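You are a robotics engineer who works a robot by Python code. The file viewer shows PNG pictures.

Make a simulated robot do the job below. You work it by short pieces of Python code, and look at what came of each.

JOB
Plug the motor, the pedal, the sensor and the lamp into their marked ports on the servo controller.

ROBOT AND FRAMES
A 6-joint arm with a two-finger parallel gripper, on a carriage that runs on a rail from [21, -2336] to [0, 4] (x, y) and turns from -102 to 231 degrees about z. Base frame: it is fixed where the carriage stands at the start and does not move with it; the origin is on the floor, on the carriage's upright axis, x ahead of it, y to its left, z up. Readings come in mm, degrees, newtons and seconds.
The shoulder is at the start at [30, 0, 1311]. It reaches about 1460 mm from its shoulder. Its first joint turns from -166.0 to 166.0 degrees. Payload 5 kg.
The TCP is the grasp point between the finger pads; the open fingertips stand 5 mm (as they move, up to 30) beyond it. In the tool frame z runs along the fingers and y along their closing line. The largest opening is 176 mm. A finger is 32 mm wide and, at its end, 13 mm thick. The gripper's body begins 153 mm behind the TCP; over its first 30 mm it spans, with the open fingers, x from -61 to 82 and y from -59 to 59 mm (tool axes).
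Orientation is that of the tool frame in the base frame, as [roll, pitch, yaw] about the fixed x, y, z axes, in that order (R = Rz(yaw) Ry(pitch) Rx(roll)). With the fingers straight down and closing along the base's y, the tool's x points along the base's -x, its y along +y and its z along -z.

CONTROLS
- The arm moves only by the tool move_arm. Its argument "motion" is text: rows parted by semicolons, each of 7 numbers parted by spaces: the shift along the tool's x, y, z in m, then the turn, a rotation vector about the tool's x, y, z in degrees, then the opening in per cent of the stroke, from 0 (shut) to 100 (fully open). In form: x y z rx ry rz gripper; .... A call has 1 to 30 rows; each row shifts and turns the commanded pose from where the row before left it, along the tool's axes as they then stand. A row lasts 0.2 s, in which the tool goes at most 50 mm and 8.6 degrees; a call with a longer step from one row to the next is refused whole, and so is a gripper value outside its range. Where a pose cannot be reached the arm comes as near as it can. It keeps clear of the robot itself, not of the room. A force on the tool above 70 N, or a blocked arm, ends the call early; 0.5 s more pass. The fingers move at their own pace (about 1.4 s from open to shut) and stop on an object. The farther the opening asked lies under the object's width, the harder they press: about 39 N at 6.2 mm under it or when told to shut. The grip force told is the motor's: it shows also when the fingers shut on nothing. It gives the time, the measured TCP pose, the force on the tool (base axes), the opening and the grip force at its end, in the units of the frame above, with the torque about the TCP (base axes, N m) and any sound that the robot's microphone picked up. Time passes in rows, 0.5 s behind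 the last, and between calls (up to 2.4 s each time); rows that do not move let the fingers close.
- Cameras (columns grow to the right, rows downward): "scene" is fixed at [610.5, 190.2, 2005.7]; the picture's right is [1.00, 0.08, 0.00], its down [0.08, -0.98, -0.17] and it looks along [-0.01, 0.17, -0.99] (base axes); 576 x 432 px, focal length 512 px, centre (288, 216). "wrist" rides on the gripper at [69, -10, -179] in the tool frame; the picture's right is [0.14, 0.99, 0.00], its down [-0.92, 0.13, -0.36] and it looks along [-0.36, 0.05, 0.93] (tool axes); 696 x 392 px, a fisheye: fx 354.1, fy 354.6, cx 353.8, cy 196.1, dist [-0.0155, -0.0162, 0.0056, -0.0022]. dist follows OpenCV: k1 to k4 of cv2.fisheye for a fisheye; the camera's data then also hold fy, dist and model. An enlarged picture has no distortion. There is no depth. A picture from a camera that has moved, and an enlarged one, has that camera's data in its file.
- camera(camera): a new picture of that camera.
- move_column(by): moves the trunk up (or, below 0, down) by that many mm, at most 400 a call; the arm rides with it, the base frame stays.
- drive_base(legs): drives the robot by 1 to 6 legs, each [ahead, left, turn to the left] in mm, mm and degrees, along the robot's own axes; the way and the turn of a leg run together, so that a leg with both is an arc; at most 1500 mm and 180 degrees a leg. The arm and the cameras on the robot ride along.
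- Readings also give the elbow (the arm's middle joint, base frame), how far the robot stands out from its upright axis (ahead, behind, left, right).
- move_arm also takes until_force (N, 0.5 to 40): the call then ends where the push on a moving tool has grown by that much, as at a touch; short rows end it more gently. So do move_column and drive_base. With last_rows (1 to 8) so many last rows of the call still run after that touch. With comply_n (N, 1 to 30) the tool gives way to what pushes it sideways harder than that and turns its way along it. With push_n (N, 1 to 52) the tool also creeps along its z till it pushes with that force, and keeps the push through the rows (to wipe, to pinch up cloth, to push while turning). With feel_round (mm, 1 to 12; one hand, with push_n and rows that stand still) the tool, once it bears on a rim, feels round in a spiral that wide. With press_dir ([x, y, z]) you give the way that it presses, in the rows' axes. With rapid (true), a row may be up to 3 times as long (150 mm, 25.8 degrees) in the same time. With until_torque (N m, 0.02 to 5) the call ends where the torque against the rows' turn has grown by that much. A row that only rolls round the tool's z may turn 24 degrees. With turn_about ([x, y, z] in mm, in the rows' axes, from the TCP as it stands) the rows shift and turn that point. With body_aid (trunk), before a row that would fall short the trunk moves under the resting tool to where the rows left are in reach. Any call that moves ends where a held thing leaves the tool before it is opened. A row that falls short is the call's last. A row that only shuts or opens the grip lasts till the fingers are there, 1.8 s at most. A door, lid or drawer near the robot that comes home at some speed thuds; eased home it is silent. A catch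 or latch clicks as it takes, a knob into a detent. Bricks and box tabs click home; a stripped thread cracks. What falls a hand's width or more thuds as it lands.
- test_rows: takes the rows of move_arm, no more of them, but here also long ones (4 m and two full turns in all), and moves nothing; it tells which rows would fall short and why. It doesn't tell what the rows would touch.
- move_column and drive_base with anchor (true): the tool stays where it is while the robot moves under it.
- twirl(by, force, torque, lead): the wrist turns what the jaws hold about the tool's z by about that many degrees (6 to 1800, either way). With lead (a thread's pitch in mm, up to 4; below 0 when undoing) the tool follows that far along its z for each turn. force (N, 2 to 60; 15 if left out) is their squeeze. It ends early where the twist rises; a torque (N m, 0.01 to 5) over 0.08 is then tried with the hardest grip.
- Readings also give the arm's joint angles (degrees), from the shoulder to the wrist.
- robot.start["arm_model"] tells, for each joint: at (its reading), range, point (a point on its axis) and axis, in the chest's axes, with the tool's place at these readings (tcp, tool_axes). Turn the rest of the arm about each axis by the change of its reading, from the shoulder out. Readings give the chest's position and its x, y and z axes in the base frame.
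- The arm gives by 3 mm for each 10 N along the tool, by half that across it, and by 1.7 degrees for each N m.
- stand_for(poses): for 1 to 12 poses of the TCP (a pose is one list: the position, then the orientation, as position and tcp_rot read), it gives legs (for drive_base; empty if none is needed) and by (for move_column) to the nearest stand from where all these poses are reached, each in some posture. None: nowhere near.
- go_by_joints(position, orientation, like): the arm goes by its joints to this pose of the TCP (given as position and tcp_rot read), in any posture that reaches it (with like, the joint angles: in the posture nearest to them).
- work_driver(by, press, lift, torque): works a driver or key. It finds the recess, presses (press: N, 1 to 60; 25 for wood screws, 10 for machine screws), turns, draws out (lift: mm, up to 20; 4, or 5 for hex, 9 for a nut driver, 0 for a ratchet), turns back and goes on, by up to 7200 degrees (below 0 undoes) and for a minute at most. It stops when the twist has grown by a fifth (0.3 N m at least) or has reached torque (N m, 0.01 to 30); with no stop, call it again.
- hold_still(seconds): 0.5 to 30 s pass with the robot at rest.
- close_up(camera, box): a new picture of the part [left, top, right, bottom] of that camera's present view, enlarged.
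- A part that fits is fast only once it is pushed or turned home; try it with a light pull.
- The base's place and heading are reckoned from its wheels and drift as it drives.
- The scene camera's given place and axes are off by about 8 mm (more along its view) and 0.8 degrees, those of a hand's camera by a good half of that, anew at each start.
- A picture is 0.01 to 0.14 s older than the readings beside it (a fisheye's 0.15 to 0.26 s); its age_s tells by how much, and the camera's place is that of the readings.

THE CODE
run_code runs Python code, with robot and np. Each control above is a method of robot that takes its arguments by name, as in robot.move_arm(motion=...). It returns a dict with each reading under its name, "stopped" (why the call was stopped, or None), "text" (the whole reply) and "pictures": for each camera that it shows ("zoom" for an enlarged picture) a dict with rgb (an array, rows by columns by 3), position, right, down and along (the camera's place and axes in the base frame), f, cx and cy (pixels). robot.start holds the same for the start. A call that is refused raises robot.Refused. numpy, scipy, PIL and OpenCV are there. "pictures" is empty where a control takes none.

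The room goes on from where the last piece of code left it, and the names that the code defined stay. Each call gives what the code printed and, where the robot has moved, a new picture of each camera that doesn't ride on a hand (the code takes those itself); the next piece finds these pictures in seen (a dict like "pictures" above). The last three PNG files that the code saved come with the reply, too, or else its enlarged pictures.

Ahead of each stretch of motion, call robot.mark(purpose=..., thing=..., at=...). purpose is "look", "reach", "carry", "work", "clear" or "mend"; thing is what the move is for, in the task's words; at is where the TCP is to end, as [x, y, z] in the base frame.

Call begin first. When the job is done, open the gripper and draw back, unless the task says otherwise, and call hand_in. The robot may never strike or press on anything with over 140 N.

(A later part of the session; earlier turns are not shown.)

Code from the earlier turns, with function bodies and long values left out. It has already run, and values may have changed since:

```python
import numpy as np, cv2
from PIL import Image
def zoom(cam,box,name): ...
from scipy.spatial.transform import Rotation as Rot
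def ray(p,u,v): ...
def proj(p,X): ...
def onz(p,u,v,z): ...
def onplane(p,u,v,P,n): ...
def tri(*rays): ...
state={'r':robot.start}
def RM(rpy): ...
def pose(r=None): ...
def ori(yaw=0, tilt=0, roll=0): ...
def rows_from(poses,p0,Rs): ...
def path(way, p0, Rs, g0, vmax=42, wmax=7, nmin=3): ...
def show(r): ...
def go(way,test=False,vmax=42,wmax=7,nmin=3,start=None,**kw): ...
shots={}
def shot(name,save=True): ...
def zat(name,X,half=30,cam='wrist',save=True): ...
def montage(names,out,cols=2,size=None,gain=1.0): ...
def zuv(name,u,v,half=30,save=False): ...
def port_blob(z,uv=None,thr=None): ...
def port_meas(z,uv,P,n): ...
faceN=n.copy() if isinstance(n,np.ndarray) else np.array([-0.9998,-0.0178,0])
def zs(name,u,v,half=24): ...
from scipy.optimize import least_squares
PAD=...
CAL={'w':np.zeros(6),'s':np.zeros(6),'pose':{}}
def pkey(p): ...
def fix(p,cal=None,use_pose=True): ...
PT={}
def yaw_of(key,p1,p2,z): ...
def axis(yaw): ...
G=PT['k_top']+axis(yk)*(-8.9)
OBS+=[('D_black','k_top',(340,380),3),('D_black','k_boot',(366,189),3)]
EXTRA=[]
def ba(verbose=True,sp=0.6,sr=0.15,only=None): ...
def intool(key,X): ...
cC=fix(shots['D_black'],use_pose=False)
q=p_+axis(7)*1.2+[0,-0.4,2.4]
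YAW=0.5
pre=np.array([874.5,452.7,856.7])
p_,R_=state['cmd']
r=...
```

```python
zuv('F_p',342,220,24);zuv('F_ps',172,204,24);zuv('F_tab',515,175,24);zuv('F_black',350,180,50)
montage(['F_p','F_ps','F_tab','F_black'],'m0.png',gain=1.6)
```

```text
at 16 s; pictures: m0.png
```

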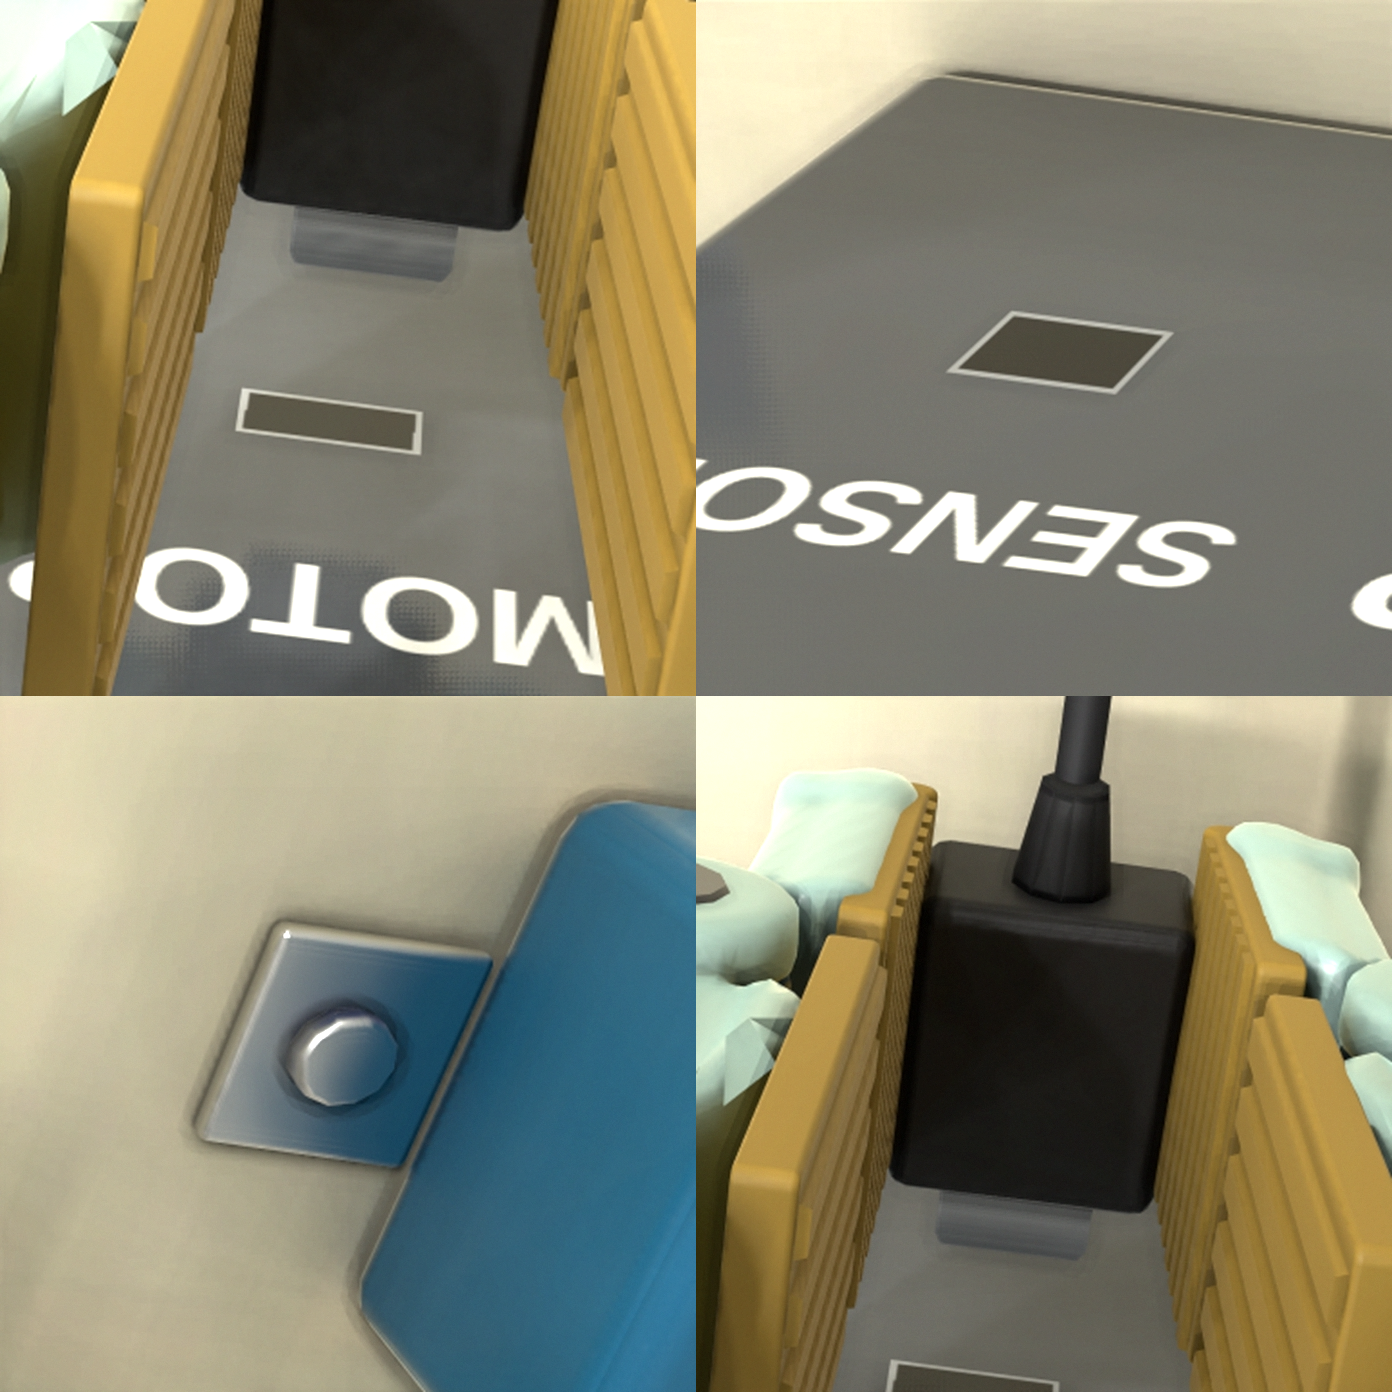

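```python
def relpose(ka,kb,mask_fn,zpl=787):
    # motion of the tool from shot ka to kb, from things on the table
    A=shots[ka];B=shots[kb]
    ga=cv2.cvtColor(A['rgb'],cv2.COLOR_RGB2GRAY);gb=cv2.cvtColor(B['rgb'],cv2.COLOR_RGB2GRAY)
    m=mask_fn(); pts=cv2.goodFeaturesToTrack(ga,120,0.02,7,mask=m)
    gb=np.clip(gb.astype(float)*ga[m>0].mean()/gb[m>0].mean(),0,255).astype(np.uint8)
    p2,st,er=cv2.calcOpticalFlowPyrLK(ga,gb,pts,None,winSize=(15,15),maxLevel=2)
    ok=st[:,0]==1; a_=pts[ok,0]+.5;b_=p2[ok,0]+.5
    ca=fix(A); X=np.array([onz(ca,u,v,zpl) for u,v in a_]); t=A['tcp'][0]
    def res(e):
        c=dict(ca); E=Rot.from_rotvec(e[3:],degrees=True).as_matrix(); c['position']=t+E@(ca['position']-t)+e[:3]
        for k in('right','down','along'): c[k]=E@ca[k]
        return np.concatenate([((proj(c,X)-b_)/0.15).ravel(),e[3:]/0.1])
    s=least_squares(res,np.zeros(6),loss='cauchy'); return s.x,len(X),np.median(np.abs(s.fun))
def mk():
    m=np.zeros((392,696),np.uint8); m[20:215,15:195]=255; m[5:130,195:300]=255; m[10:200,480:620]=255; m[335:362,312:338]=255; m[255:320,300:400]=255; return m
print(relpose('wC','wD',mk)); print(relpose('wD','wE',mk))
for nm,key,uv in [('motor','F_p',(329,421)),('sensor','F_ps',(364,352))]:
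    c,X=port_meas(shots[key],uv,PT[nm],faceN); print(c,np.ptp(X,axis=0)); OBS.append((key,nm,c,0.7))
OBS.append(('F_tab','screw',(349,366),3))
ba(only=['motor','sensor','pedal','lamp','k_top','k_boot'])
```

```text
(array([-0.2 , -0.  , -2.83,  0.09,  0.05,  0.02]), 65, np.float64(0.8476206333725145))
(array([ 1.24,  0.06,  2.33, -0.07, -0.1 ,  0.01]), 72, np.float64(1.465035857832883))
(np.float64(330.3406062624917), np.float64(421.53680879413724)) [ 0.28 15.66  5.83]
(np.float64(365.86070871406287), np.float64(352.3491196790729)) [ 0.24 13.51  9.29]
wrist [-6.99  2.99  0.58 -0.15  0.34 -0.04] [0.71 0.61 1.34 0.15 0.17 0.08]
scene [ 8.13  0.88  1.36 -0.18 -0.75 -0.57]
pads [ 15.96  88.77   2.72  15.75  90.09 -38.09] cost 25.136302191115536
k_boot [677.29 555.83 789.01] [0.69 0.41 0.92]
k_top [700.21 558.65 794.57] [0.83 0.42 1.49]
lamp [920.68 392.27 830.52] [1.08 0.61 1.39]
motor [920.22 452.39 830.4 ] [1.03 0.52 1.36]
pedal [919.73 512.52 830.28] [1.05 0.49 1.35]
sensor [921.38 332.06 830.54] [1.11 0.73 1.44]
[ 150.6  621.4 1075.9] [ 0.06  0.1   0.1   0.05 -0.07  0.03]
[590.1 530.8 939.5] [-2.21 -0.5  -0.41 -0.04  0.38 -0.03]
[686.9 557.9 871.5] [ 0.3   0.37 -0.39  0.07 -0.15  0.02]
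[691.6 557.2 814.4] [ 0.75 -0.17  0.66 -0.   -0.01 -0.  ]
[692.5 558.4 813. ] [ 0.44  0.04  0.21  0.   -0.01 -0.  ]
[876.5 453.1 855.7] [-0.44  0.13 -0.13 -0.1   0.01  0.04]
at 16 s; pictures: none, as the robot has not moved
```

```python
def H(p,R): M=np.eye(4);M[:3,:3]=R;M[:3,3]=p;return M
inv=np.linalg.inv
rd={'0':H([150.6,621.4,1075.9],RM([179.9,0,180])),'A':H([590.1,530.8,939.5],RM([-179.8,19.8,179.9])),'B1':H([686.7,557.6,871.2],RM([-180,8,-174.3])),'B':H([686.9,557.9,871.5],RM([179.8,8.2,-174.5])),
'B2':H([690,557.2,827],RM([-179.9,8.1,-172.9])),'C':H([691.6,557.2,814.4],RM([-179.9,8.1,-172.9])),'D':H([692.5,558.4,813],RM([-179.9,8.1,-172.9])),'E':H([692.4,557.4,812.7],RM([-179.9,8.1,-172.8])),'F':H([876.5,453.1,855.7],RM([-179.6,8.2,-179.1]))}
def chain(x):
    c={}; c['0']=H(rd['0'][:3,3]+x[:3],Rot.from_rotvec(x[3:],degrees=True).as_matrix()@rd['0'][:3,:3])
    c['A']=c['0']@inv(rd['0'])@H([590,530,940],ori(0,20))
    c['B']=c['B1']=c['A']@inv(rd['A'])@H([688,558,870],ori(5.5,8))
    c['B2']=c['B']@inv(rd['B'])@H(G+[0,0,7],ori(7,8))
    tz=lambda d:H(ori(7,8).T@np.array(d,float),np.eye(3))
    c['C']=c['B2']@tz([0,0,-13]); c['D']=c['C']@tz([0,0,-2.83]); c['E']=c['D']@tz(axis(7)*1.2+[0,-.4,2.4])
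    c['F']=c['E']@inv(H(q,ori(7,8)))@H(pre,ori(YAW,8))
    return c
def dif(A,B): return np.concatenate([A[:3,3]-B[:3,3],Rot.from_matrix(A[:3,:3]@B[:3,:3].T).as_rotvec(degrees=True)])
s=least_squares(lambda x:np.concatenate([dif(rd[k],v)/[1,1,1,.15,.15,.15] for k,v in chain(x).items()]),np.zeros(6))
ch=chain(s.x)
for k in rd: print(k,ch[k][:3,3],Rot.from_matrix(ch[k][:3,:3]).as_euler('xyz',degrees=True),dif(rd[k],ch[k]))
```

```text
0 [ 150.62  622.23 1075.93] [ 179.99    0.02 -179.99] [-0.02 -0.83 -0.03  0.09  0.02 -0.01]
A [590.1  530.7  940.37] [-179.9    20.02 -179.95] [ 0.    0.1  -0.87 -0.09  0.22 -0.18]
B1 [688.18 558.32 871.3 ] [ 179.93    8.23 -174.33] [-1.48 -0.72 -0.1  -0.09  0.22  0.02]
B [688.18 558.32 871.3 ] [ 179.93    8.23 -174.33] [-1.28 -0.42  0.2   0.12  0.05 -0.15]
B2 [691.17 557.25 827.2 ] [-179.87    8.03 -172.83] [-1.17 -0.05 -0.2   0.04 -0.07 -0.06]
C [691.18 557.22 814.2 ] [-179.87    8.03 -172.83] [ 0.42 -0.02  0.2   0.04 -0.07 -0.06]
D [691.18 557.21 811.37] [-179.87    8.03 -172.83] [ 1.32  1.19  1.63  0.04 -0.07 -0.06]
E [692.37 556.97 813.78] [-179.87    8.03 -172.83] [ 0.03  0.43 -1.08  0.04 -0.07  0.04]
F [874.32 452.79 855.44] [-179.88    8.04 -179.33] [ 2.18  0.31  0.26 -0.27 -0.16  0.19]
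at 16 s; pictures: none, as the robot has not moved
```

```python
W=[p_ for k,p_ in shots.items() if 'tcp' in p_ and k.startswith('w') and k not in('w0_l','w0_r')]
camT=np.mean([p_['tcp'][1].T@(p_['position']-p_['tcp'][0]) for p_ in W],0)
camR=Rot.from_matrix([p_['tcp'][1].T@np.stack([p_['right'],p_['down'],p_['along']],1) for p_ in W]).mean().as_matrix()
print(camT,camR)
def attach(p_,M):
    p_['tcp']=(M[:3,3].copy(),M[:3,:3].copy()); p_['position']=M[:3,3]+M[:3,:3]@camT
    A=M[:3,:3]@camR; p_['right'],p_['down'],p_['along']=A[:,0],A[:,1],A[:,2]
for k,p_ in shots.items():
    if 'tcp' not in p_: continue
    kk=min(['0','A','B','C','D','E','F'],key=lambda j:np.linalg.norm(rd[j][:3,3]-p_['tcp'][0])); attach(p_,ch[kk])
CAL['pose']={}
EXTRA[0]=lambda P,c:(P['k_boot'][2]-787.5)/1.0
ba(sp=0.3,sr=0.07)
state['M']=ch['F']
```

```text
[  69.88   -9.78 -179.1 ] [[ 0.14 -0.92 -0.36]
 [ 0.99  0.13  0.05]
 [ 0.   -0.36  0.93]]
wrist [-8.5   3.38  0.15  0.1   0.59 -0.01] [0.65 0.46 1.3  0.12 0.14 0.07]
scene [ 9.4   2.69  0.48 -0.28 -0.7  -0.6 ]
pads [ 15.96  88.86   3.11  15.7   89.86 -38.23] cost 53.06007551209068
b_boot [711.15 426.92 788.73] [0.69 0.43 1.36]
b_c+ [759.42 430.87 792.07] [0.75 0.4  1.34]
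b_c- [758.9  419.03 792.31] [0.72 0.4  1.32]
b_top [734.22 425.54 794.45] [0.71 0.42 1.34]
corner [557.37 808.07 777.63] [0.94 1.77 2.48]
g_boot [676.74 275.75 789.94] [0.74 0.66 1.45]
k_boot [677.9  555.26 788.36] [0.61 0.31 1.  ]
k_top [700.57 558.   794.63] [0.76 0.32 1.52]
lamp [920.7  391.76 830.73] [0.83 0.41 1.37]
motor [920.49 451.78 830.26] [0.77 0.33 1.35]
pedal [919.89 511.9  829.86] [0.81 0.33 1.34]
screw [879.47 584.49 784.59] [0.83 0.4  1.37]
sensor [921.22 331.7  831.1 ] [0.83 0.48 1.38]
w_boot [660.85 377.28 788.81] [0.68 0.51 1.37]
[ 150.6  622.2 1075.9] [ 0.04  0.06  0.06  0.03 -0.04  0.01]
[590.1 530.7 940.4] [-1.09 -0.36 -0.38 -0.04  0.56 -0.02]
[688.2 558.3 871.3] [-0.08  0.18 -0.21  0.12 -0.04 -0.12]
[691.2 557.2 811.4] [ 0.32  0.08  0.14  0.   -0.01 -0.  ]
[691.2 557.2 814.2] [ 0.44  0.07  0.53 -0.01 -0.04  0.05]
[874.3 452.8 855.4] [-0.1  -0.08 -0.16 -0.15  0.    0.1 ]
res ('zw', 'corner', (665, 303), 2) [1.29 2.13]
res ('F_tab', 'screw', (349, 366), 3) [-1.54 -1.16]
at 16 s; pictures: none, as the robot has not moved
```

```python
LOOSE={pkey(shots['wA']):5,pkey(shots['zw']):3}
def ba(verbose=True,sp=0.3,sr=0.07,only=None):
    names=sorted({o[1] for o in OBS}); keys=sorted({pkey(shots[o[0]]) for o in OBS if 'tcp' in shots[o[0]]})
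    X0=[PT[nm] if nm in PT else tri(*[ray(fix(shots[o[0]]),*o[2]) for o in OBS if o[1]==nm])[0] for nm in names]
    x0=np.concatenate([CAL['w'],CAL['s'],[16,88,5,16,88,-28],np.zeros(6*len(keys)),np.ravel(X0)])
    def unpack(x):
        cal={'w':x[:6],'s':x[6:12],'pose':{k:x[18+6*i:24+6*i] for i,k in enumerate(keys)}}
        return cal,x[12:18].reshape(2,3),dict(zip(names,x[18+6*len(keys):].reshape(-1,3)))
    def res(x,parts=False):
        cal,pd,P=unpack(x); cams={}; R_=[]
        for k,nm,uv,s in OBS:
            if k not in cams: cams[k]=fix(shots[k],cal)
            R_.append((proj(cams[k],P[nm])[0]-uv)/s)
        for k,sx,sy,l,uv in PAD:
            t,R=shots[k]['tcp']; R_.append((proj(fix(shots[k],cal,False),t+R@(pd[l]*[sx,sy,1]))[0]-uv)/4)
        if parts: return R_
        R_+=[x[:3]/4,x[3:6]/0.4,x[6:9]/[6,6,12],x[9:12]/0.7,(pd[:,0]-15.7)/0.7,(pd[:,1]-88.3)/1.0,[(pd[0,2]-4.5)/1.5]]
        for f in EXTRA: R_.append(np.atleast_1d(f(P,cal)))
        for k in keys: L=LOOSE.get(k,1); R_+=[cal['pose'][k][:3]/sp/L,cal['pose'][k][3:]/sr/L]
        return np.concatenate(R_)
    s=least_squares(res,x0,loss='soft_l1',f_scale=2)
    cal,pd,P=unpack(s.x); CAL.update(cal); PT.update(P)
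    C=np.linalg.inv(s.jac.T@s.jac); sd=np.sqrt(np.diag(C))
    if verbose:
        print('wrist',cal['w'],sd[:6]);print('scene',cal['s']);print('pads',pd.ravel(), 'cost',s.cost)
        for i,nm in enumerate(names):
            if only is None or nm in only: print(nm,P[nm],sd[18+6*len(keys)+3*i:][:3])
        for k in keys: print(np.array(k),cal['pose'][k])
        for o,e in zip(OBS+PAD,res(s.x,True)):
            if np.abs(e).max()>1.5: print('res',o,e)
ba(only=['motor','sensor','pedal','lamp','k_top','k_boot'])
kt=intool('D_black',PT['k_top']); kb=intool('D_black',PT['k_boot'])
dDE=ch['E'][:3,:3].T@(ch['E'][:3,3]-ch['D'][:3,3])
MF=ch['F']; e=CAL['pose'][pkey(shots['F_p'])]; RF=Rot.from_rotvec(e[3:],degrees=True).as_matrix()@MF[:3,:3]; tF=MF[:3,3]+e[:3]
ktF=tF+RF@(kt-dDE); kbF=tF+RF@(kb-dDE); print('plug top, boot at F',ktF,kbF)
c=fix(shots['F_p'])
zs_=kbF[2]+2.2
for uv in [(293,207),(291,256),(296,264),(446,281),(452,273),(457,226)]: print(uv,onz(c,*uv,zs_))
for uv in [(252,199),(510,230)]: print('body',onz(c,*uv,ktF[2]))
for uv in [(242,389),(236,431),(422,412),(421,455)]: print('rim',onplane(c,*uv,PT['motor'],faceN))
```

```text
wrist [-7.74  2.43  1.95 -0.17  0.23 -0.05] [0.64 0.62 1.27 0.16 0.15 0.08]
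scene [ 7.28 -0.09  0.57 -0.18 -0.84 -0.55]
pads [ 15.89  88.34   3.38  15.7   89.7  -37.13] cost 27.58453102917869
k_boot [678.25 555.31 787.36] [0.6  0.32 0.92]
k_top [701.23 558.15 792.84] [0.75 0.33 1.47]
lamp [921.89 391.72 829.14] [0.83 0.42 1.33]
motor [921.55 451.87 828.98] [0.77 0.34 1.31]
pedal [920.89 512.09 828.89] [0.81 0.34 1.3 ]
sensor [922.48 331.52 829.21] [0.83 0.5  1.36]
[ 150.6  622.2 1075.9] [ 0.07  0.11  0.11  0.05 -0.06  0.03]
[590.1 530.7 940.4] [-2.54 -1.29 -1.08  0.04  0.64 -0.04]
[688.2 558.3 871.3] [-0.47 -0.02 -0.34  0.12  0.02 -0.13]
[691.2 557.2 811.4] [ 0.2   0.09  0.1   0.   -0.   -0.  ]
[691.2 557.2 814.2] [ 0.27  0.07  0.33 -0.01 -0.02  0.04]
[874.3 452.8 855.4] [-0.02 -0.1  -0.05 -0.14 -0.    0.1 ]
plug top, boot at F [883.04 452.76 834.36] [859.88 452.49 828.87]
(293, 207) [898.83 445.73 831.07]
(291, 256) [903.67 446.16 831.07]
(296, 264) [904.39 446.69 831.07]
(446, 281) [903.96 459.68 831.07]
(452, 273) [903.08 460.06 831.07]
(457, 226) [898.39 459.76 831.07]
body [896.72 442.24 834.36]
body [896.14 463.94 834.36]
rim [921.7  443.56 825.6 ]
rim [921.69 443.6  832.27]
rim [921.4  460.08 825.7 ]
rim [921.4  460.16 832.44]
at 16 s; pictures: none, as the robot has not moved
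```

```python
def cur(): return state['M'][:3,3].copy(),state['M'][:3,:3].copy()
RES=[]
def mv(way,**kw):
    r=go(way,start=cur(),**kw)
    if not isinstance(r,str):
        if r['stopped'] is None:
            state['M']=H(way[-1][0],way[-1][1]); RES.append(dif(H(*pose(r)),state['M'])); print('reading-chain',RES[-1])
        else: print(r['text'])
    return r
def shot(name,save=True):
    p_=robot.camera(camera='wrist')['pictures']['wrist']; attach(p_,state['M']); shots[name]=p_; state['w']=p_
    if save: Image.fromarray(p_['rgb']).save(name+'.png')
    return p_
def zuv(name,u,v,half=30,save=False):
    z=robot.close_up(camera='wrist',box=[float(max(0,u-half)),float(max(0,v-half)),float(min(696,u+half)),float(min(392,v+half))])['pictures']['zoom']; attach(z,state['M']); shots[name]=z
    if save: Image.fromarray(z['rgb']).save(name+'.png')
    return z
def Rz(a): return Rot.from_euler('z',a,degrees=True).as_matrix()
p_,R_=cur(); tip=np.array([904.2,453.1,828.9])
tip2=np.array([918.5,451.83,828.95]); dR=Rz(-0.5)
tgt=tip2+dR@(p_-tip)
robot.mark(purpose='carry',thing="the motor's plug",at=[float(v) for v in tgt])
r=mv([(tgt,dR@R_,0)],vmax=6)
shot('wG',False); zuv('G_p',345,200,30); montage(['G_p'],'m0.png',cols=1,gain=1.8)
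```

```text
{'time': 17.4, 'position': [890.3, 452.1, 855.2], 'tcp_rot': [-180.0, 8.3, -179.7], 'contact_force': [-1.1, 0.1, -0.6], 'wrist_torque': [-0.02, 0.0, -0.02], 'grip_width': 24.1, 'finger_force': 38.9, 'stopped': None}
reading-chain [ 1.68  0.32 -0.29  0.12 -0.26  0.15]
at 17 s; pictures: scene, m0.png
```

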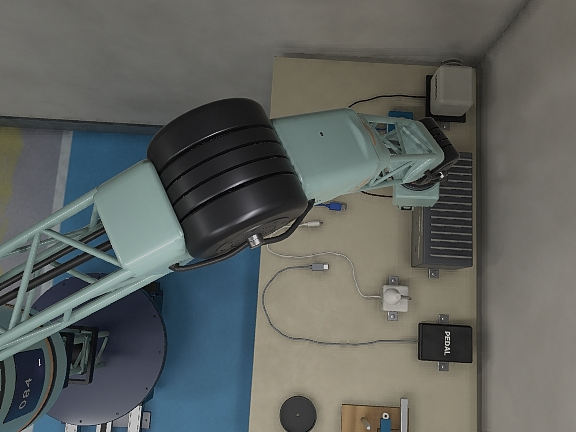

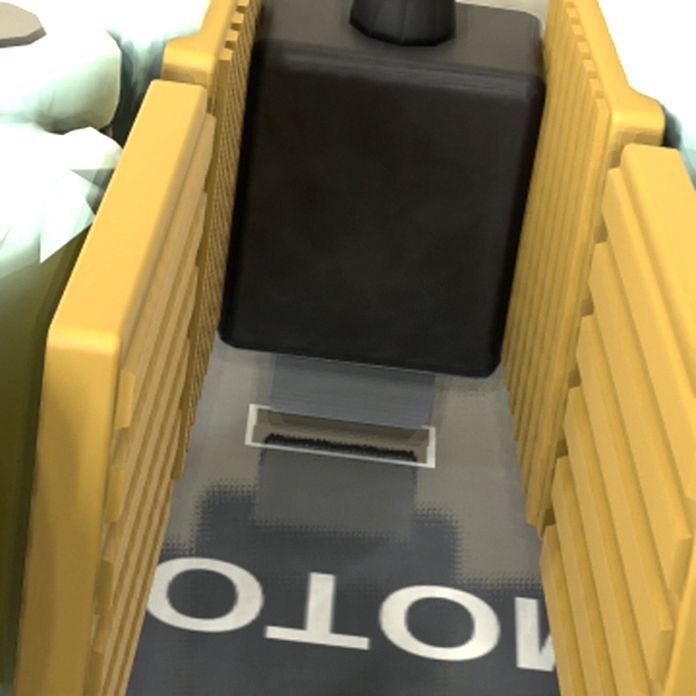

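```python
c=fix(shots['G_p'])
rim=np.array([onplane(c,*uv,PT['motor'],faceN) for uv in [(249.5,404),(245.5,445),(435.5,427),(434.5,467.5)]]); print(rim,rim.mean(0))
sh=np.array([onz(c,*uv,831.1) for uv in [(273,356),(269.5,402),(275,411),(426,429),(432,421),(436,374)]]); print(sh,sh.mean(0))
im=cv2.resize(np.clip((shots['G_p']['rgb'][330:530,220:470].astype(float)-30)*3,0,255).astype(np.uint8),None,fx=4,fy=4,interpolation=cv2.INTER_CUBIC); Image.fromarray(im).save('m0.png')
```

```text
[[921.7  443.38 825.41]
 [921.7  443.54 832.25]
 [921.4  459.96 825.65]
 [921.4  459.95 832.35]] [921.55 451.71 828.92]
[[913.22 444.86 831.1 ]
 [917.79 445.09 831.1 ]
 [918.61 445.66 831.1 ]
 [918.42 458.76 831.1 ]
 [917.55 459.15 831.1 ]
 [912.86 458.81 831.1 ]] [916.41 452.05 831.1 ]
at 17 s; pictures: m0.png
```

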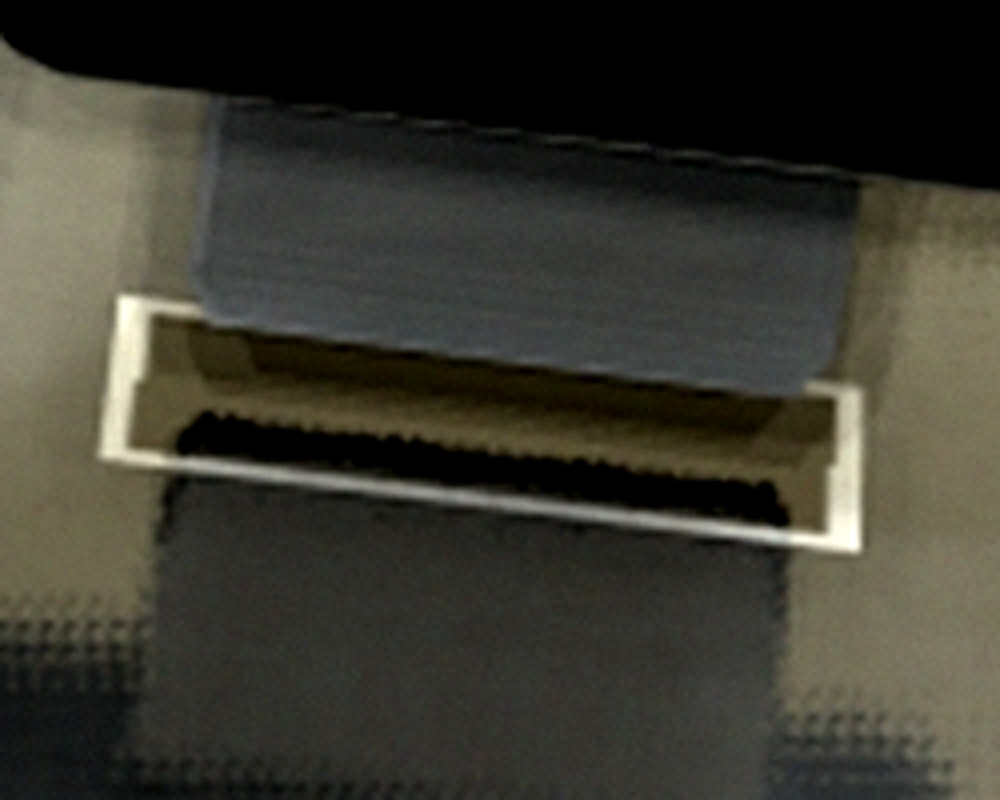

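```python
def push_line(d,n,step,first=None,**kw):
    p_,R_=cur(); d=np.array(d,float); base=p_+(0 if first is None else np.array(first,float))
    ps=[(base+d*step*(k+1),R_,state['g']) for k in range(n)]
    r=robot.move_arm(motion=rows_from(ps,p_,R_),**kw); state['r']=r
    print('\n'.join(l for l in r['text'].split('\n') if not any(l.startswith(w) for w in ['joint','elbow','trunk','robot x','stands','chest'])))
    if r['stopped'] is None: state['M']=H(ps[-1][0],R_)
    else:
        s=(pose(r)[0]-state['bias']-base)@d; print('along',s); state['M']=H(base+d*s,R_)
    return r
state['bias']=np.array([1.9,0.3,0.0])
p_,R_=cur()
robot.mark(purpose='work',thing="the motor's plug",at=[float(v) for v in p_+axis(YAW)*12])
r=push_line(axis(YAW),15,1.0,first=[0,-0.4,0.2],until_force=10)
shot('wH',False); zuv('H_p',345,200,30); montage(['H_p'],'m0.png',cols=1,gain=1.8)
```

```text
time: 20.0
position: [894.8, 451.9, 856.3]
tcp_rot: [-179.9, 7.6, -179.7]
contact_force: [-0.1, 1.7, 0.9]
wrist_torque: [0.04, 0.11, 0.08]
grip_width: 24.1
finger_force: 38.5
stopped in row 10: the force on the tool changed by as much as was asked; the commanded pose now lies on the row's line, as far along as the tool got
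along 4.281120868801528
at 20 s; pictures: scene, m0.png
```

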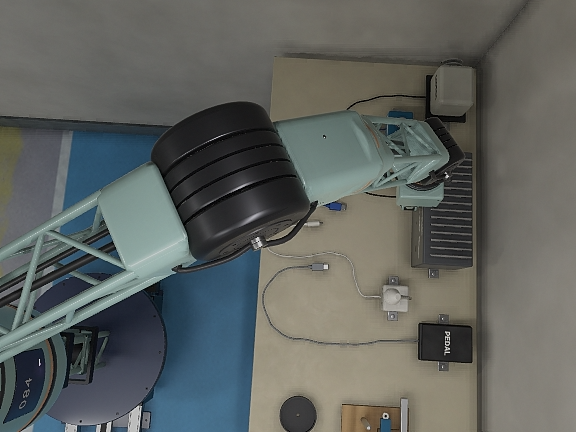

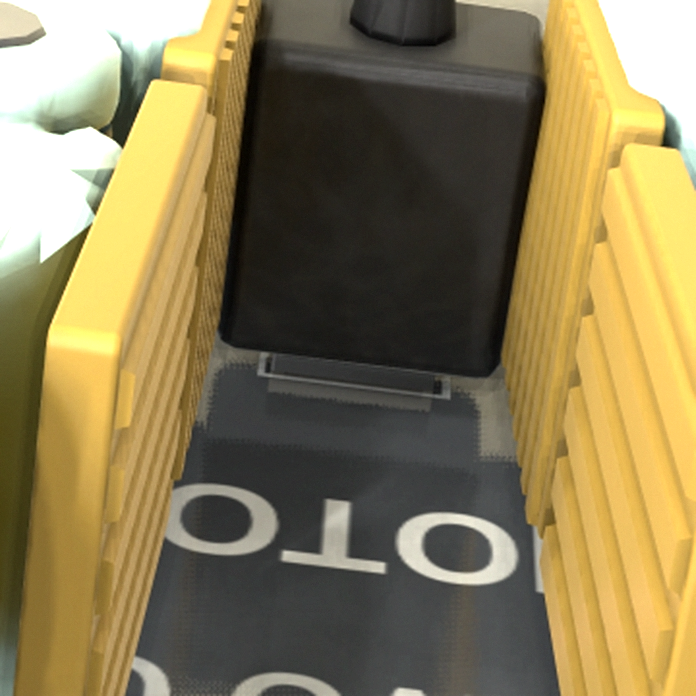

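```python
c=fix(shots['H_p'])
def depth_from_rim(key,uvs,ztop):
    c=fix(shots[key]); X=np.array([onz(c,*uv,ztop) for uv in uvs]); return X
print(depth_from_rim('H_p',[(258,375),(449,399)],832.3), cur()[0])
r=push_line(axis(YAW),14,0.8,until_force=25)
shot('wI',False); zuv('I_p',345,200,30); montage(['I_p'],'m0.png',cols=1,gain=1.8)
```

```text
[[918.96 443.45 832.3 ]
 [918.84 459.82 832.3 ]] [892.9  451.42 855.69]
time: 22.9
position: [899.5, 451.6, 856.8]
tcp_rot: [-180.0, 7.4, -179.7]
contact_force: [-17.8, 2.4, 3.7]
wrist_torque: [0.01, 0.43, 0.11]
grip_width: 24.1
finger_force: 38.5
heard: snap
at 23 s; pictures: scene, m0.png
```

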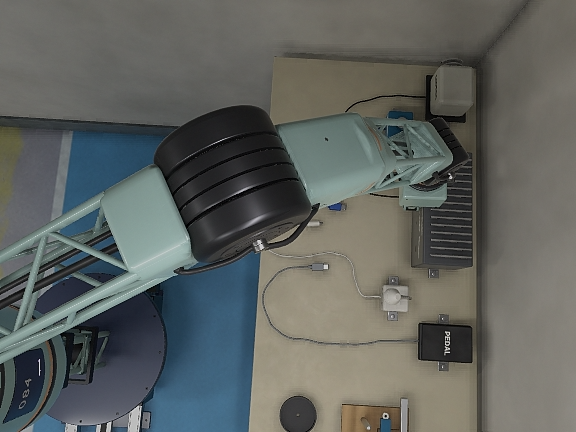

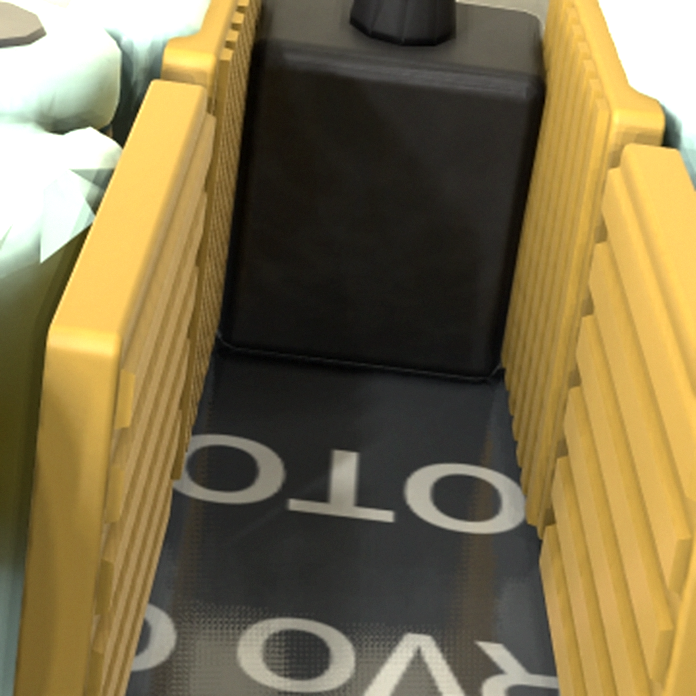

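```python
def rel(d,n=2,hold=2,g=None,**kw):
    p_,R_=cur(); d=np.array(d,float); g=state['g'] if g is None else g
    ps=[(p_+d*(k+1)/n,R_,g) for k in range(n)]+[(p_+d,R_,g)]*hold
    r=robot.move_arm(motion=rows_from(ps,p_,R_),**kw); state['r']=r; state['g']=g
    print('\n'.join(l for l in r['text'].split('\n') if not any(l.startswith(w) for w in ['joint','elbow','trunk','robot x','stands','chest'])))
    if r['stopped'] is None: state['M']=H(p_+d,R_)
    return r
p_,R_=cur()
robot.mark(purpose='work',thing="the motor's plug",at=[float(v) for v in p_-axis(YAW)*6])
r=rel(-axis(YAW)*5.5,n=3,hold=3)
```

```text
time: 24.2
position: [899.2, 451.5, 856.5]
tcp_rot: [179.9, 7.9, -179.8]
contact_force: [-2.3, 2.5, 0.9]
mean force: [-2.94, 3.78, 0.51]
wrist_torque: [0.08, -0.01, 0.13]
grip_width: 24.1
finger_force: 38.3
at 24 s; pictures: scene
```

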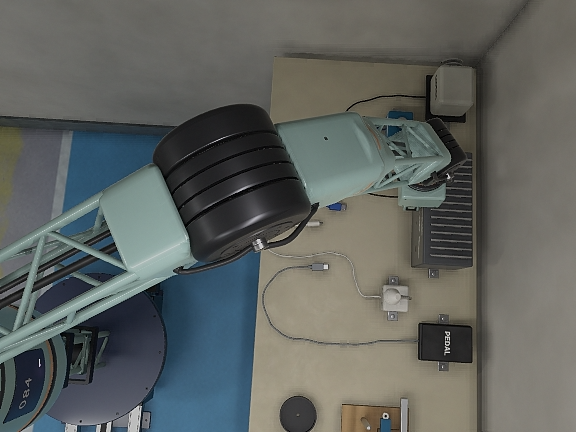

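```python
r=rel(-axis(YAW)*2.4+[0,0.7,0],n=2,hold=3)
shot('wJ',False); zuv('J_p',345,200,30); montage(['J_p'],'m0.png',cols=1,gain=1.8)
```

```text
time: 25.3
position: [899.1, 451.6, 856.4]
tcp_rot: [179.9, 8.0, -179.9]
contact_force: [2.5, 1.2, -1.8]
mean force: [2.57, 1.42, -2.62]
wrist_torque: [0.01, -0.02, 0.07]
grip_width: 24.1
finger_force: 38.5
at 25 s; pictures: scene, m0.png
```

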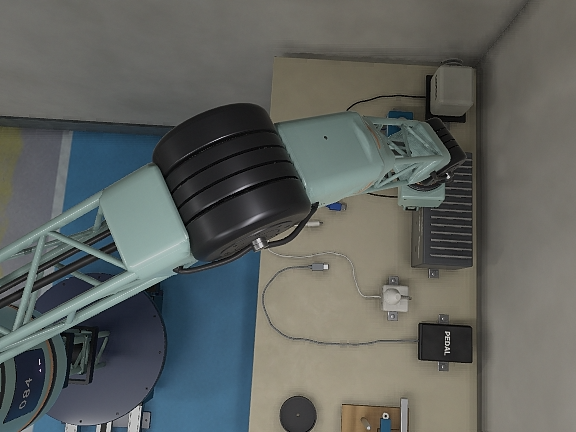

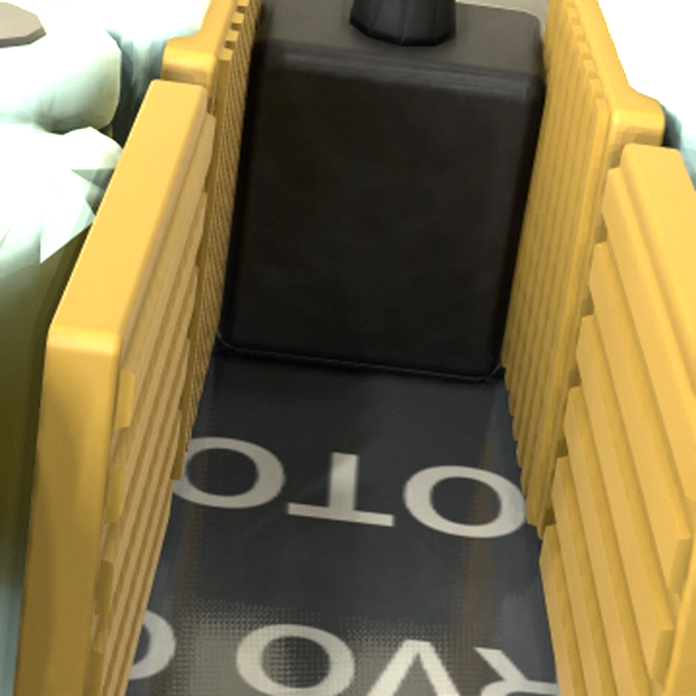

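```python
state['M'][:3,3]+=[2.5,0,0]
p_,R_=cur()
print(yaw_of('S_grey',(208,177),(324,177),794),yaw_of('S_grey',(208,253),(324,253),794))
yg=3.8
gc=PT['g_boot']+axis(yg)*23.3; print(gc)
hov=gc+axis(yg)*(-8.5); hov[2]=858
robot.mark(purpose='clear',thing="the motor's plug",at=[float(v) for v in p_+[-10,0,45]])
ps=[(p_,R_,22)]+path([(p_+[-8,0,45],R_,22)],p_,R_,22,vmax=30)
r=robot.move_arm(motion=rows_from(ps,p_,R_)); state['r']=r; state['g']=22; state['M']=H(ps[-1][0],R_); show(r)
robot.mark(purpose='reach',thing="the pedal's plug",at=[float(v) for v in hov])
r=mv([(np.array([800,385,910]),ori(2,8),20),(hov+[5,12,22],ori(yg,8),17),(hov,ori(yg,8),17)])
shot('wK'); zuv('K_grey',350,165,50,True);
```

```text
(np.float64(3.8863407256626106), np.float64(25.495679824711974)) (np.float64(3.87509906334873), np.float64(25.43787387600361))
[700.95 276.91 786.53]
{'time': 27.4, 'position': [890.3, 452.3, 901.1], 'tcp_rot': [179.9, 8.0, -179.9], 'contact_force': [0.8, -1.0, 0.3], 'wrist_torque': [-0.01, 0.06, 0.0], 'grip_width': 38.7, 'finger_force': 0.1, 'stopped': None}
{'time': 30.1, 'position': [692.0, 276.5, 857.7], 'tcp_rot': [-179.9, 7.7, -176.4], 'contact_force': [-0.6, -0.3, -0.7], 'wrist_torque': [0.03, 0.0, -0.04], 'grip_width': 30.6, 'finger_force': 0.1, 'stopped': None}
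reading-chain [-0.47  0.15 -0.3  -0.12  0.29 -0.21]
at 30 s; pictures: scene, wK.png, K_grey.png
```

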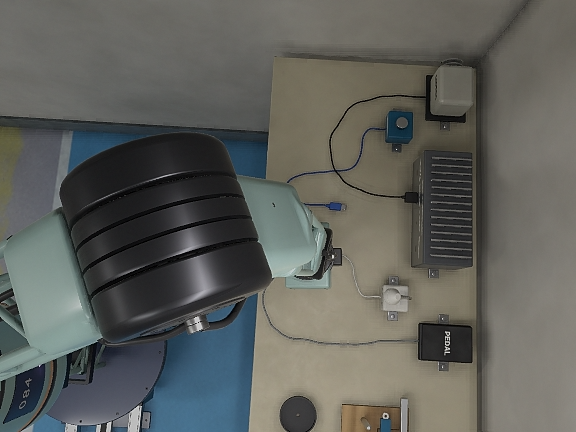

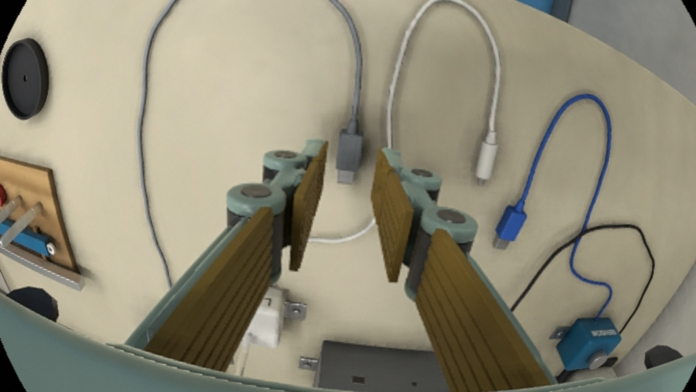

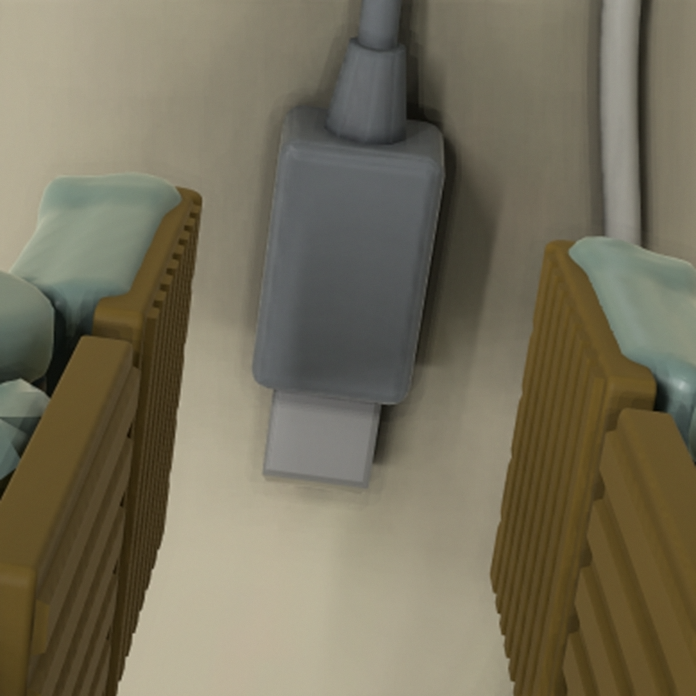

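```python
zuv('K_white',487,160,40);zuv('K_blue',511,224,40);zuv('K_ps',358,372,20);zuv('K_pl',414,372,20)
montage(['K_white','K_blue','K_ps','K_pl'],'m0.png',gain=1.4)
z=zs('S_m',412,197,20); Image.fromarray(np.clip(z['rgb']*1.8,0,255).astype(np.uint8)).save('m1.png')
```

```text
at 30 s; pictures: m0.png, m1.png
```

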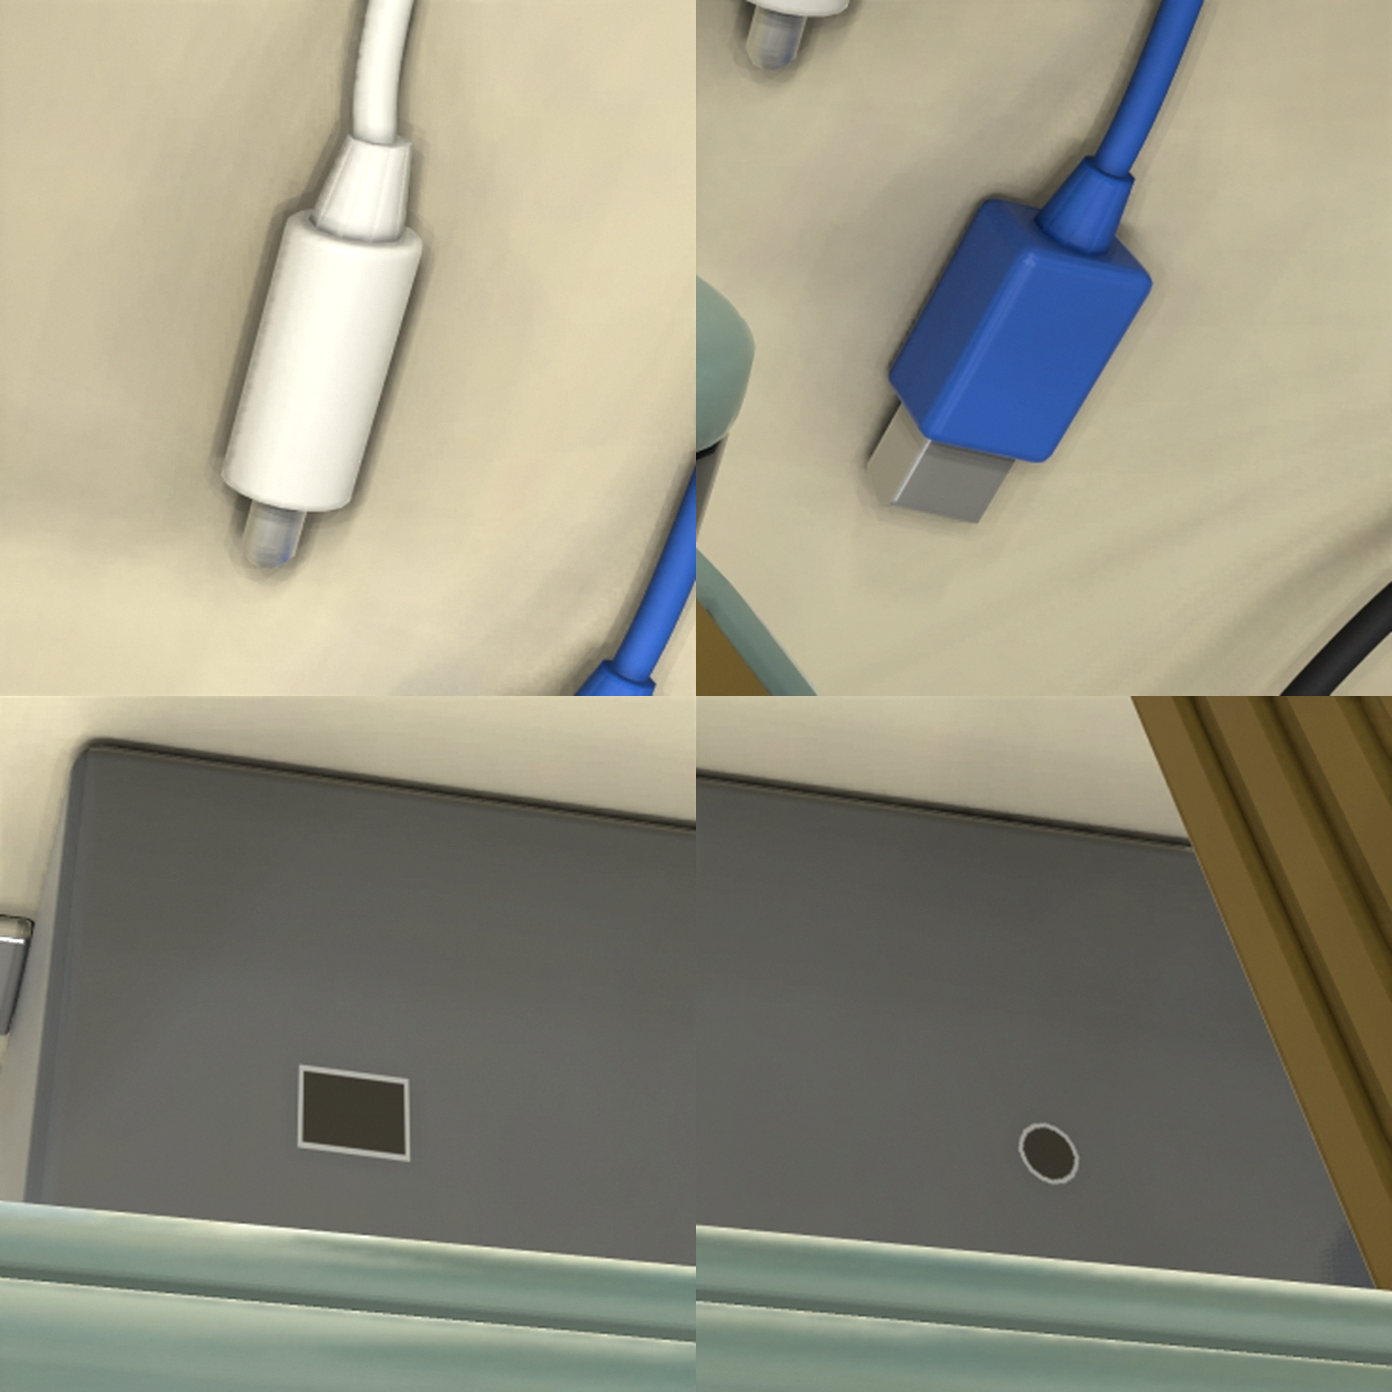

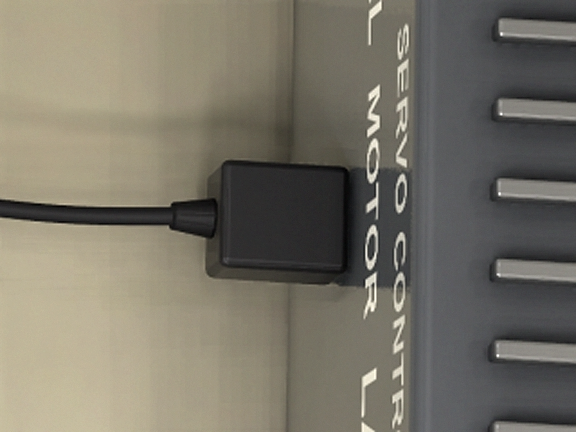

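```python
for nm,key,uv in [('sensor','K_ps',(353,417)),('lamp','K_pl',(352,457))]:
    c,X=port_meas(shots[key],uv,PT[nm],faceN); print(c,np.ptp(X,axis=0)); OBS.append((key,nm,c,0.7))
OBS+=[('K_grey','g_boot',(377,42),3),('K_grey','g_top',(348,273),3),('S_grey','g_top',(266,213),2),('C_grey','g_top',(345,363),4),
      ('K_white','w_boot',(380,139),3),('K_blue','b_boot',(413,167),3),('K_blue','b_top',(341,354),4),('K_blue','b_c-',(194,503),3),('K_blue','b_c+',(281,522),3)]
LOOSE[pkey(shots['K_grey'])]=3
ba()
c=fix(shots['K_grey'])
zt=PT['g_top'][2]
print(yaw_of('K_grey',(280,150),(254,378),zt-1),yaw_of('K_grey',(442,170),(412,392),zt-1),yaw_of('K_grey',(273,392),(263,470),zt-3),yaw_of('K_grey',(380,405),(370,482),zt-3))
print('white cable',[onz(c,*uv,783) for uv in [(620,10),(620,120),(624,230)]])
print('shell',[onz(c,*uv,zt-2.5) for uv in [(263,476),(369,487)]],'front',[onz(c,*uv,zt) for uv in [(262,387),(402,403)]])
```

```text
(np.float64(353.9091356289529), np.float64(417.09789177793397)) [ 0.24 13.26  9.18]
(np.float64(352.90402476780184), np.float64(457.5660474716202)) [0.12 6.85 6.55]
wrist [-7.79  2.37  1.82 -0.18  0.25 -0.05] [0.63 0.54 1.25 0.14 0.14 0.07]
scene [ 6.61 -0.24  1.32 -0.18 -0.86 -0.55]
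pads [ 15.9   88.36   3.31  15.7   89.7  -37.24] cost 30.036210243527982
b_boot [712.06 426.7  786.  ] [0.64 0.37 1.26]
b_c+ [760.48 430.74 789.69] [0.67 0.34 1.25]
b_c- [759.88 418.93 789.97] [0.67 0.35 1.25]
b_top [734.96 425.49 792.17] [0.67 0.37 1.26]
corner [557.65 808.03 777.44] [0.95 1.77 2.4 ]
g_boot [677.7  275.15 786.4 ] [0.7  0.56 1.44]
g_top [700.29 276.86 792.84] [0.73 0.55 1.46]
k_boot [678.21 555.3  787.32] [0.6  0.32 0.92]
k_top [701.21 558.15 792.81] [0.75 0.33 1.47]
lamp [922.04 391.63 829.11] [0.79 0.39 1.3 ]
motor [921.66 451.83 828.95] [0.75 0.33 1.29]
pedal [921.   512.09 828.86] [0.79 0.33 1.29]
screw [880.51 584.96 783.78] [0.82 0.4  1.32]
sensor [922.61 331.41 829.18] [0.78 0.45 1.33]
w_boot [661.73 376.91 785.75] [0.64 0.44 1.3 ]
[ 150.6  622.2 1075.9] [ 0.07  0.11  0.11  0.05 -0.06  0.03]
[590.1 530.7 940.4] [-2.68 -1.35 -1.06  0.02  0.62 -0.03]
[688.2 558.3 871.3] [-0.52 -0.02 -0.32  0.11  0.01 -0.13]
[691.2 557.2 811.4] [ 0.18  0.08  0.09  0.   -0.   -0.  ]
[691.2 557.2 814.2] [ 0.24  0.06  0.31 -0.01 -0.02  0.04]
[692.5 276.3 858. ] [ 0.16  0.59  0.06  0.11  0.18 -0.1 ]
[874.3 452.8 855.4] [ 0.04 -0.14 -0.04 -0.15 -0.    0.1 ]
res ('S_blue', 'b_c+', (373, 196), 2) [ 1.54 -0.4 ]
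(np.float64(4.3724727628281), np.float64(25.488662723648154)) (np.float64(5.10053232016021), np.float64(24.9350313285248)) (np.float64(3.8796966566664803), np.float64(9.46691503416905)) (np.float64(5.026833858135086), np.float64(9.366456334785191))
white cable [array([670.33, 298.86, 783.  ]), array([681.58, 301.77, 783.  ]), array([693.27, 305.23, 783.  ])]
shell [array([726.48, 272.58, 790.34]), array([725.38, 284.19, 790.34])] front [array([714.85, 270.47, 792.84]), array([713.58, 285.39, 792.84])]
at 30 s; pictures: none, as the robot has not moved
```

```python
e=CAL['pose'][pkey(shots['K_grey'])]
yg=4.55; side=np.array([-np.sin(np.radians(yg)),np.cos(np.radians(yg)),0])
Gg=PT['g_top']-axis(yg)*9.0-side*1.5-e[:3]; Gg[2]=813.7; print(Gg)
robot.mark(purpose='reach',thing="the pedal's plug",at=[float(v) for v in Gg])
r=mv([(Gg+[0,0,22],ori(yg,8),14.3),(Gg,ori(yg,8),14.3)],vmax=12)
shot('wL',False); zuv('L_grey',350,185,50,True);
```

```text
[691.28 274.06 813.7 ]
{'time': 31.8, 'position': [691.1, 275.3, 813.5], 'tcp_rot': [-179.7, 7.2, -175.8], 'contact_force': [-1.4, 0.0, -0.4], 'wrist_torque': [0.02, -0.06, 0.01], 'grip_width': 25.2, 'finger_force': 0.1, 'stopped': None}
reading-chain [-0.18  1.24 -0.2  -0.36  0.77 -0.39]
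at 32 s; pictures: scene, L_grey.png
```

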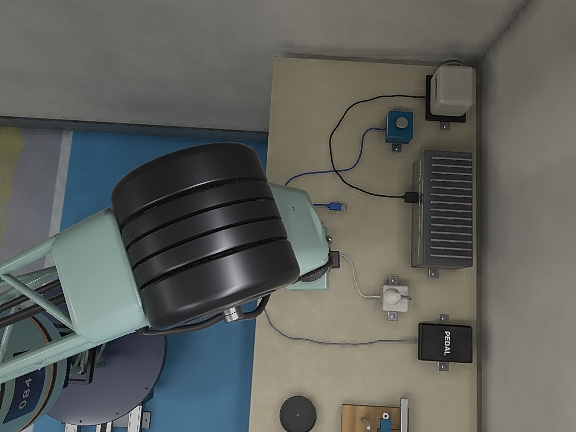

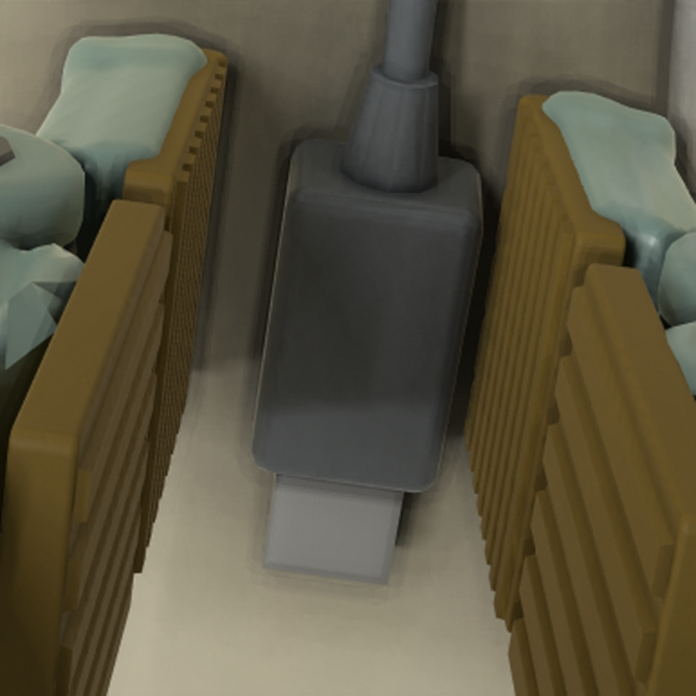

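```python
r=rel(side*1.0,n=1,hold=2,g=0)
shot('wM'); zuv('M_grey',350,185,50,True)
zuv('M_white',520,190,40);zuv('M_blue',540,262,40);
montage(['M_white','M_blue'],'m0.png',gain=1.4)
```

```text
time: 32.4
position: [690.6, 276.7, 814.0]
tcp_rot: [-179.7, 7.2, -175.8]
contact_force: [-0.1, 0.1, 0.9]
mean force: [0.15, 0.03, -0.05]
wrist_torque: [0.05, 0.01, -0.02]
grip_width: 17.1
finger_force: 38.7
at 32 s; pictures: scene, wM.png, M_grey.png, m0.png
```

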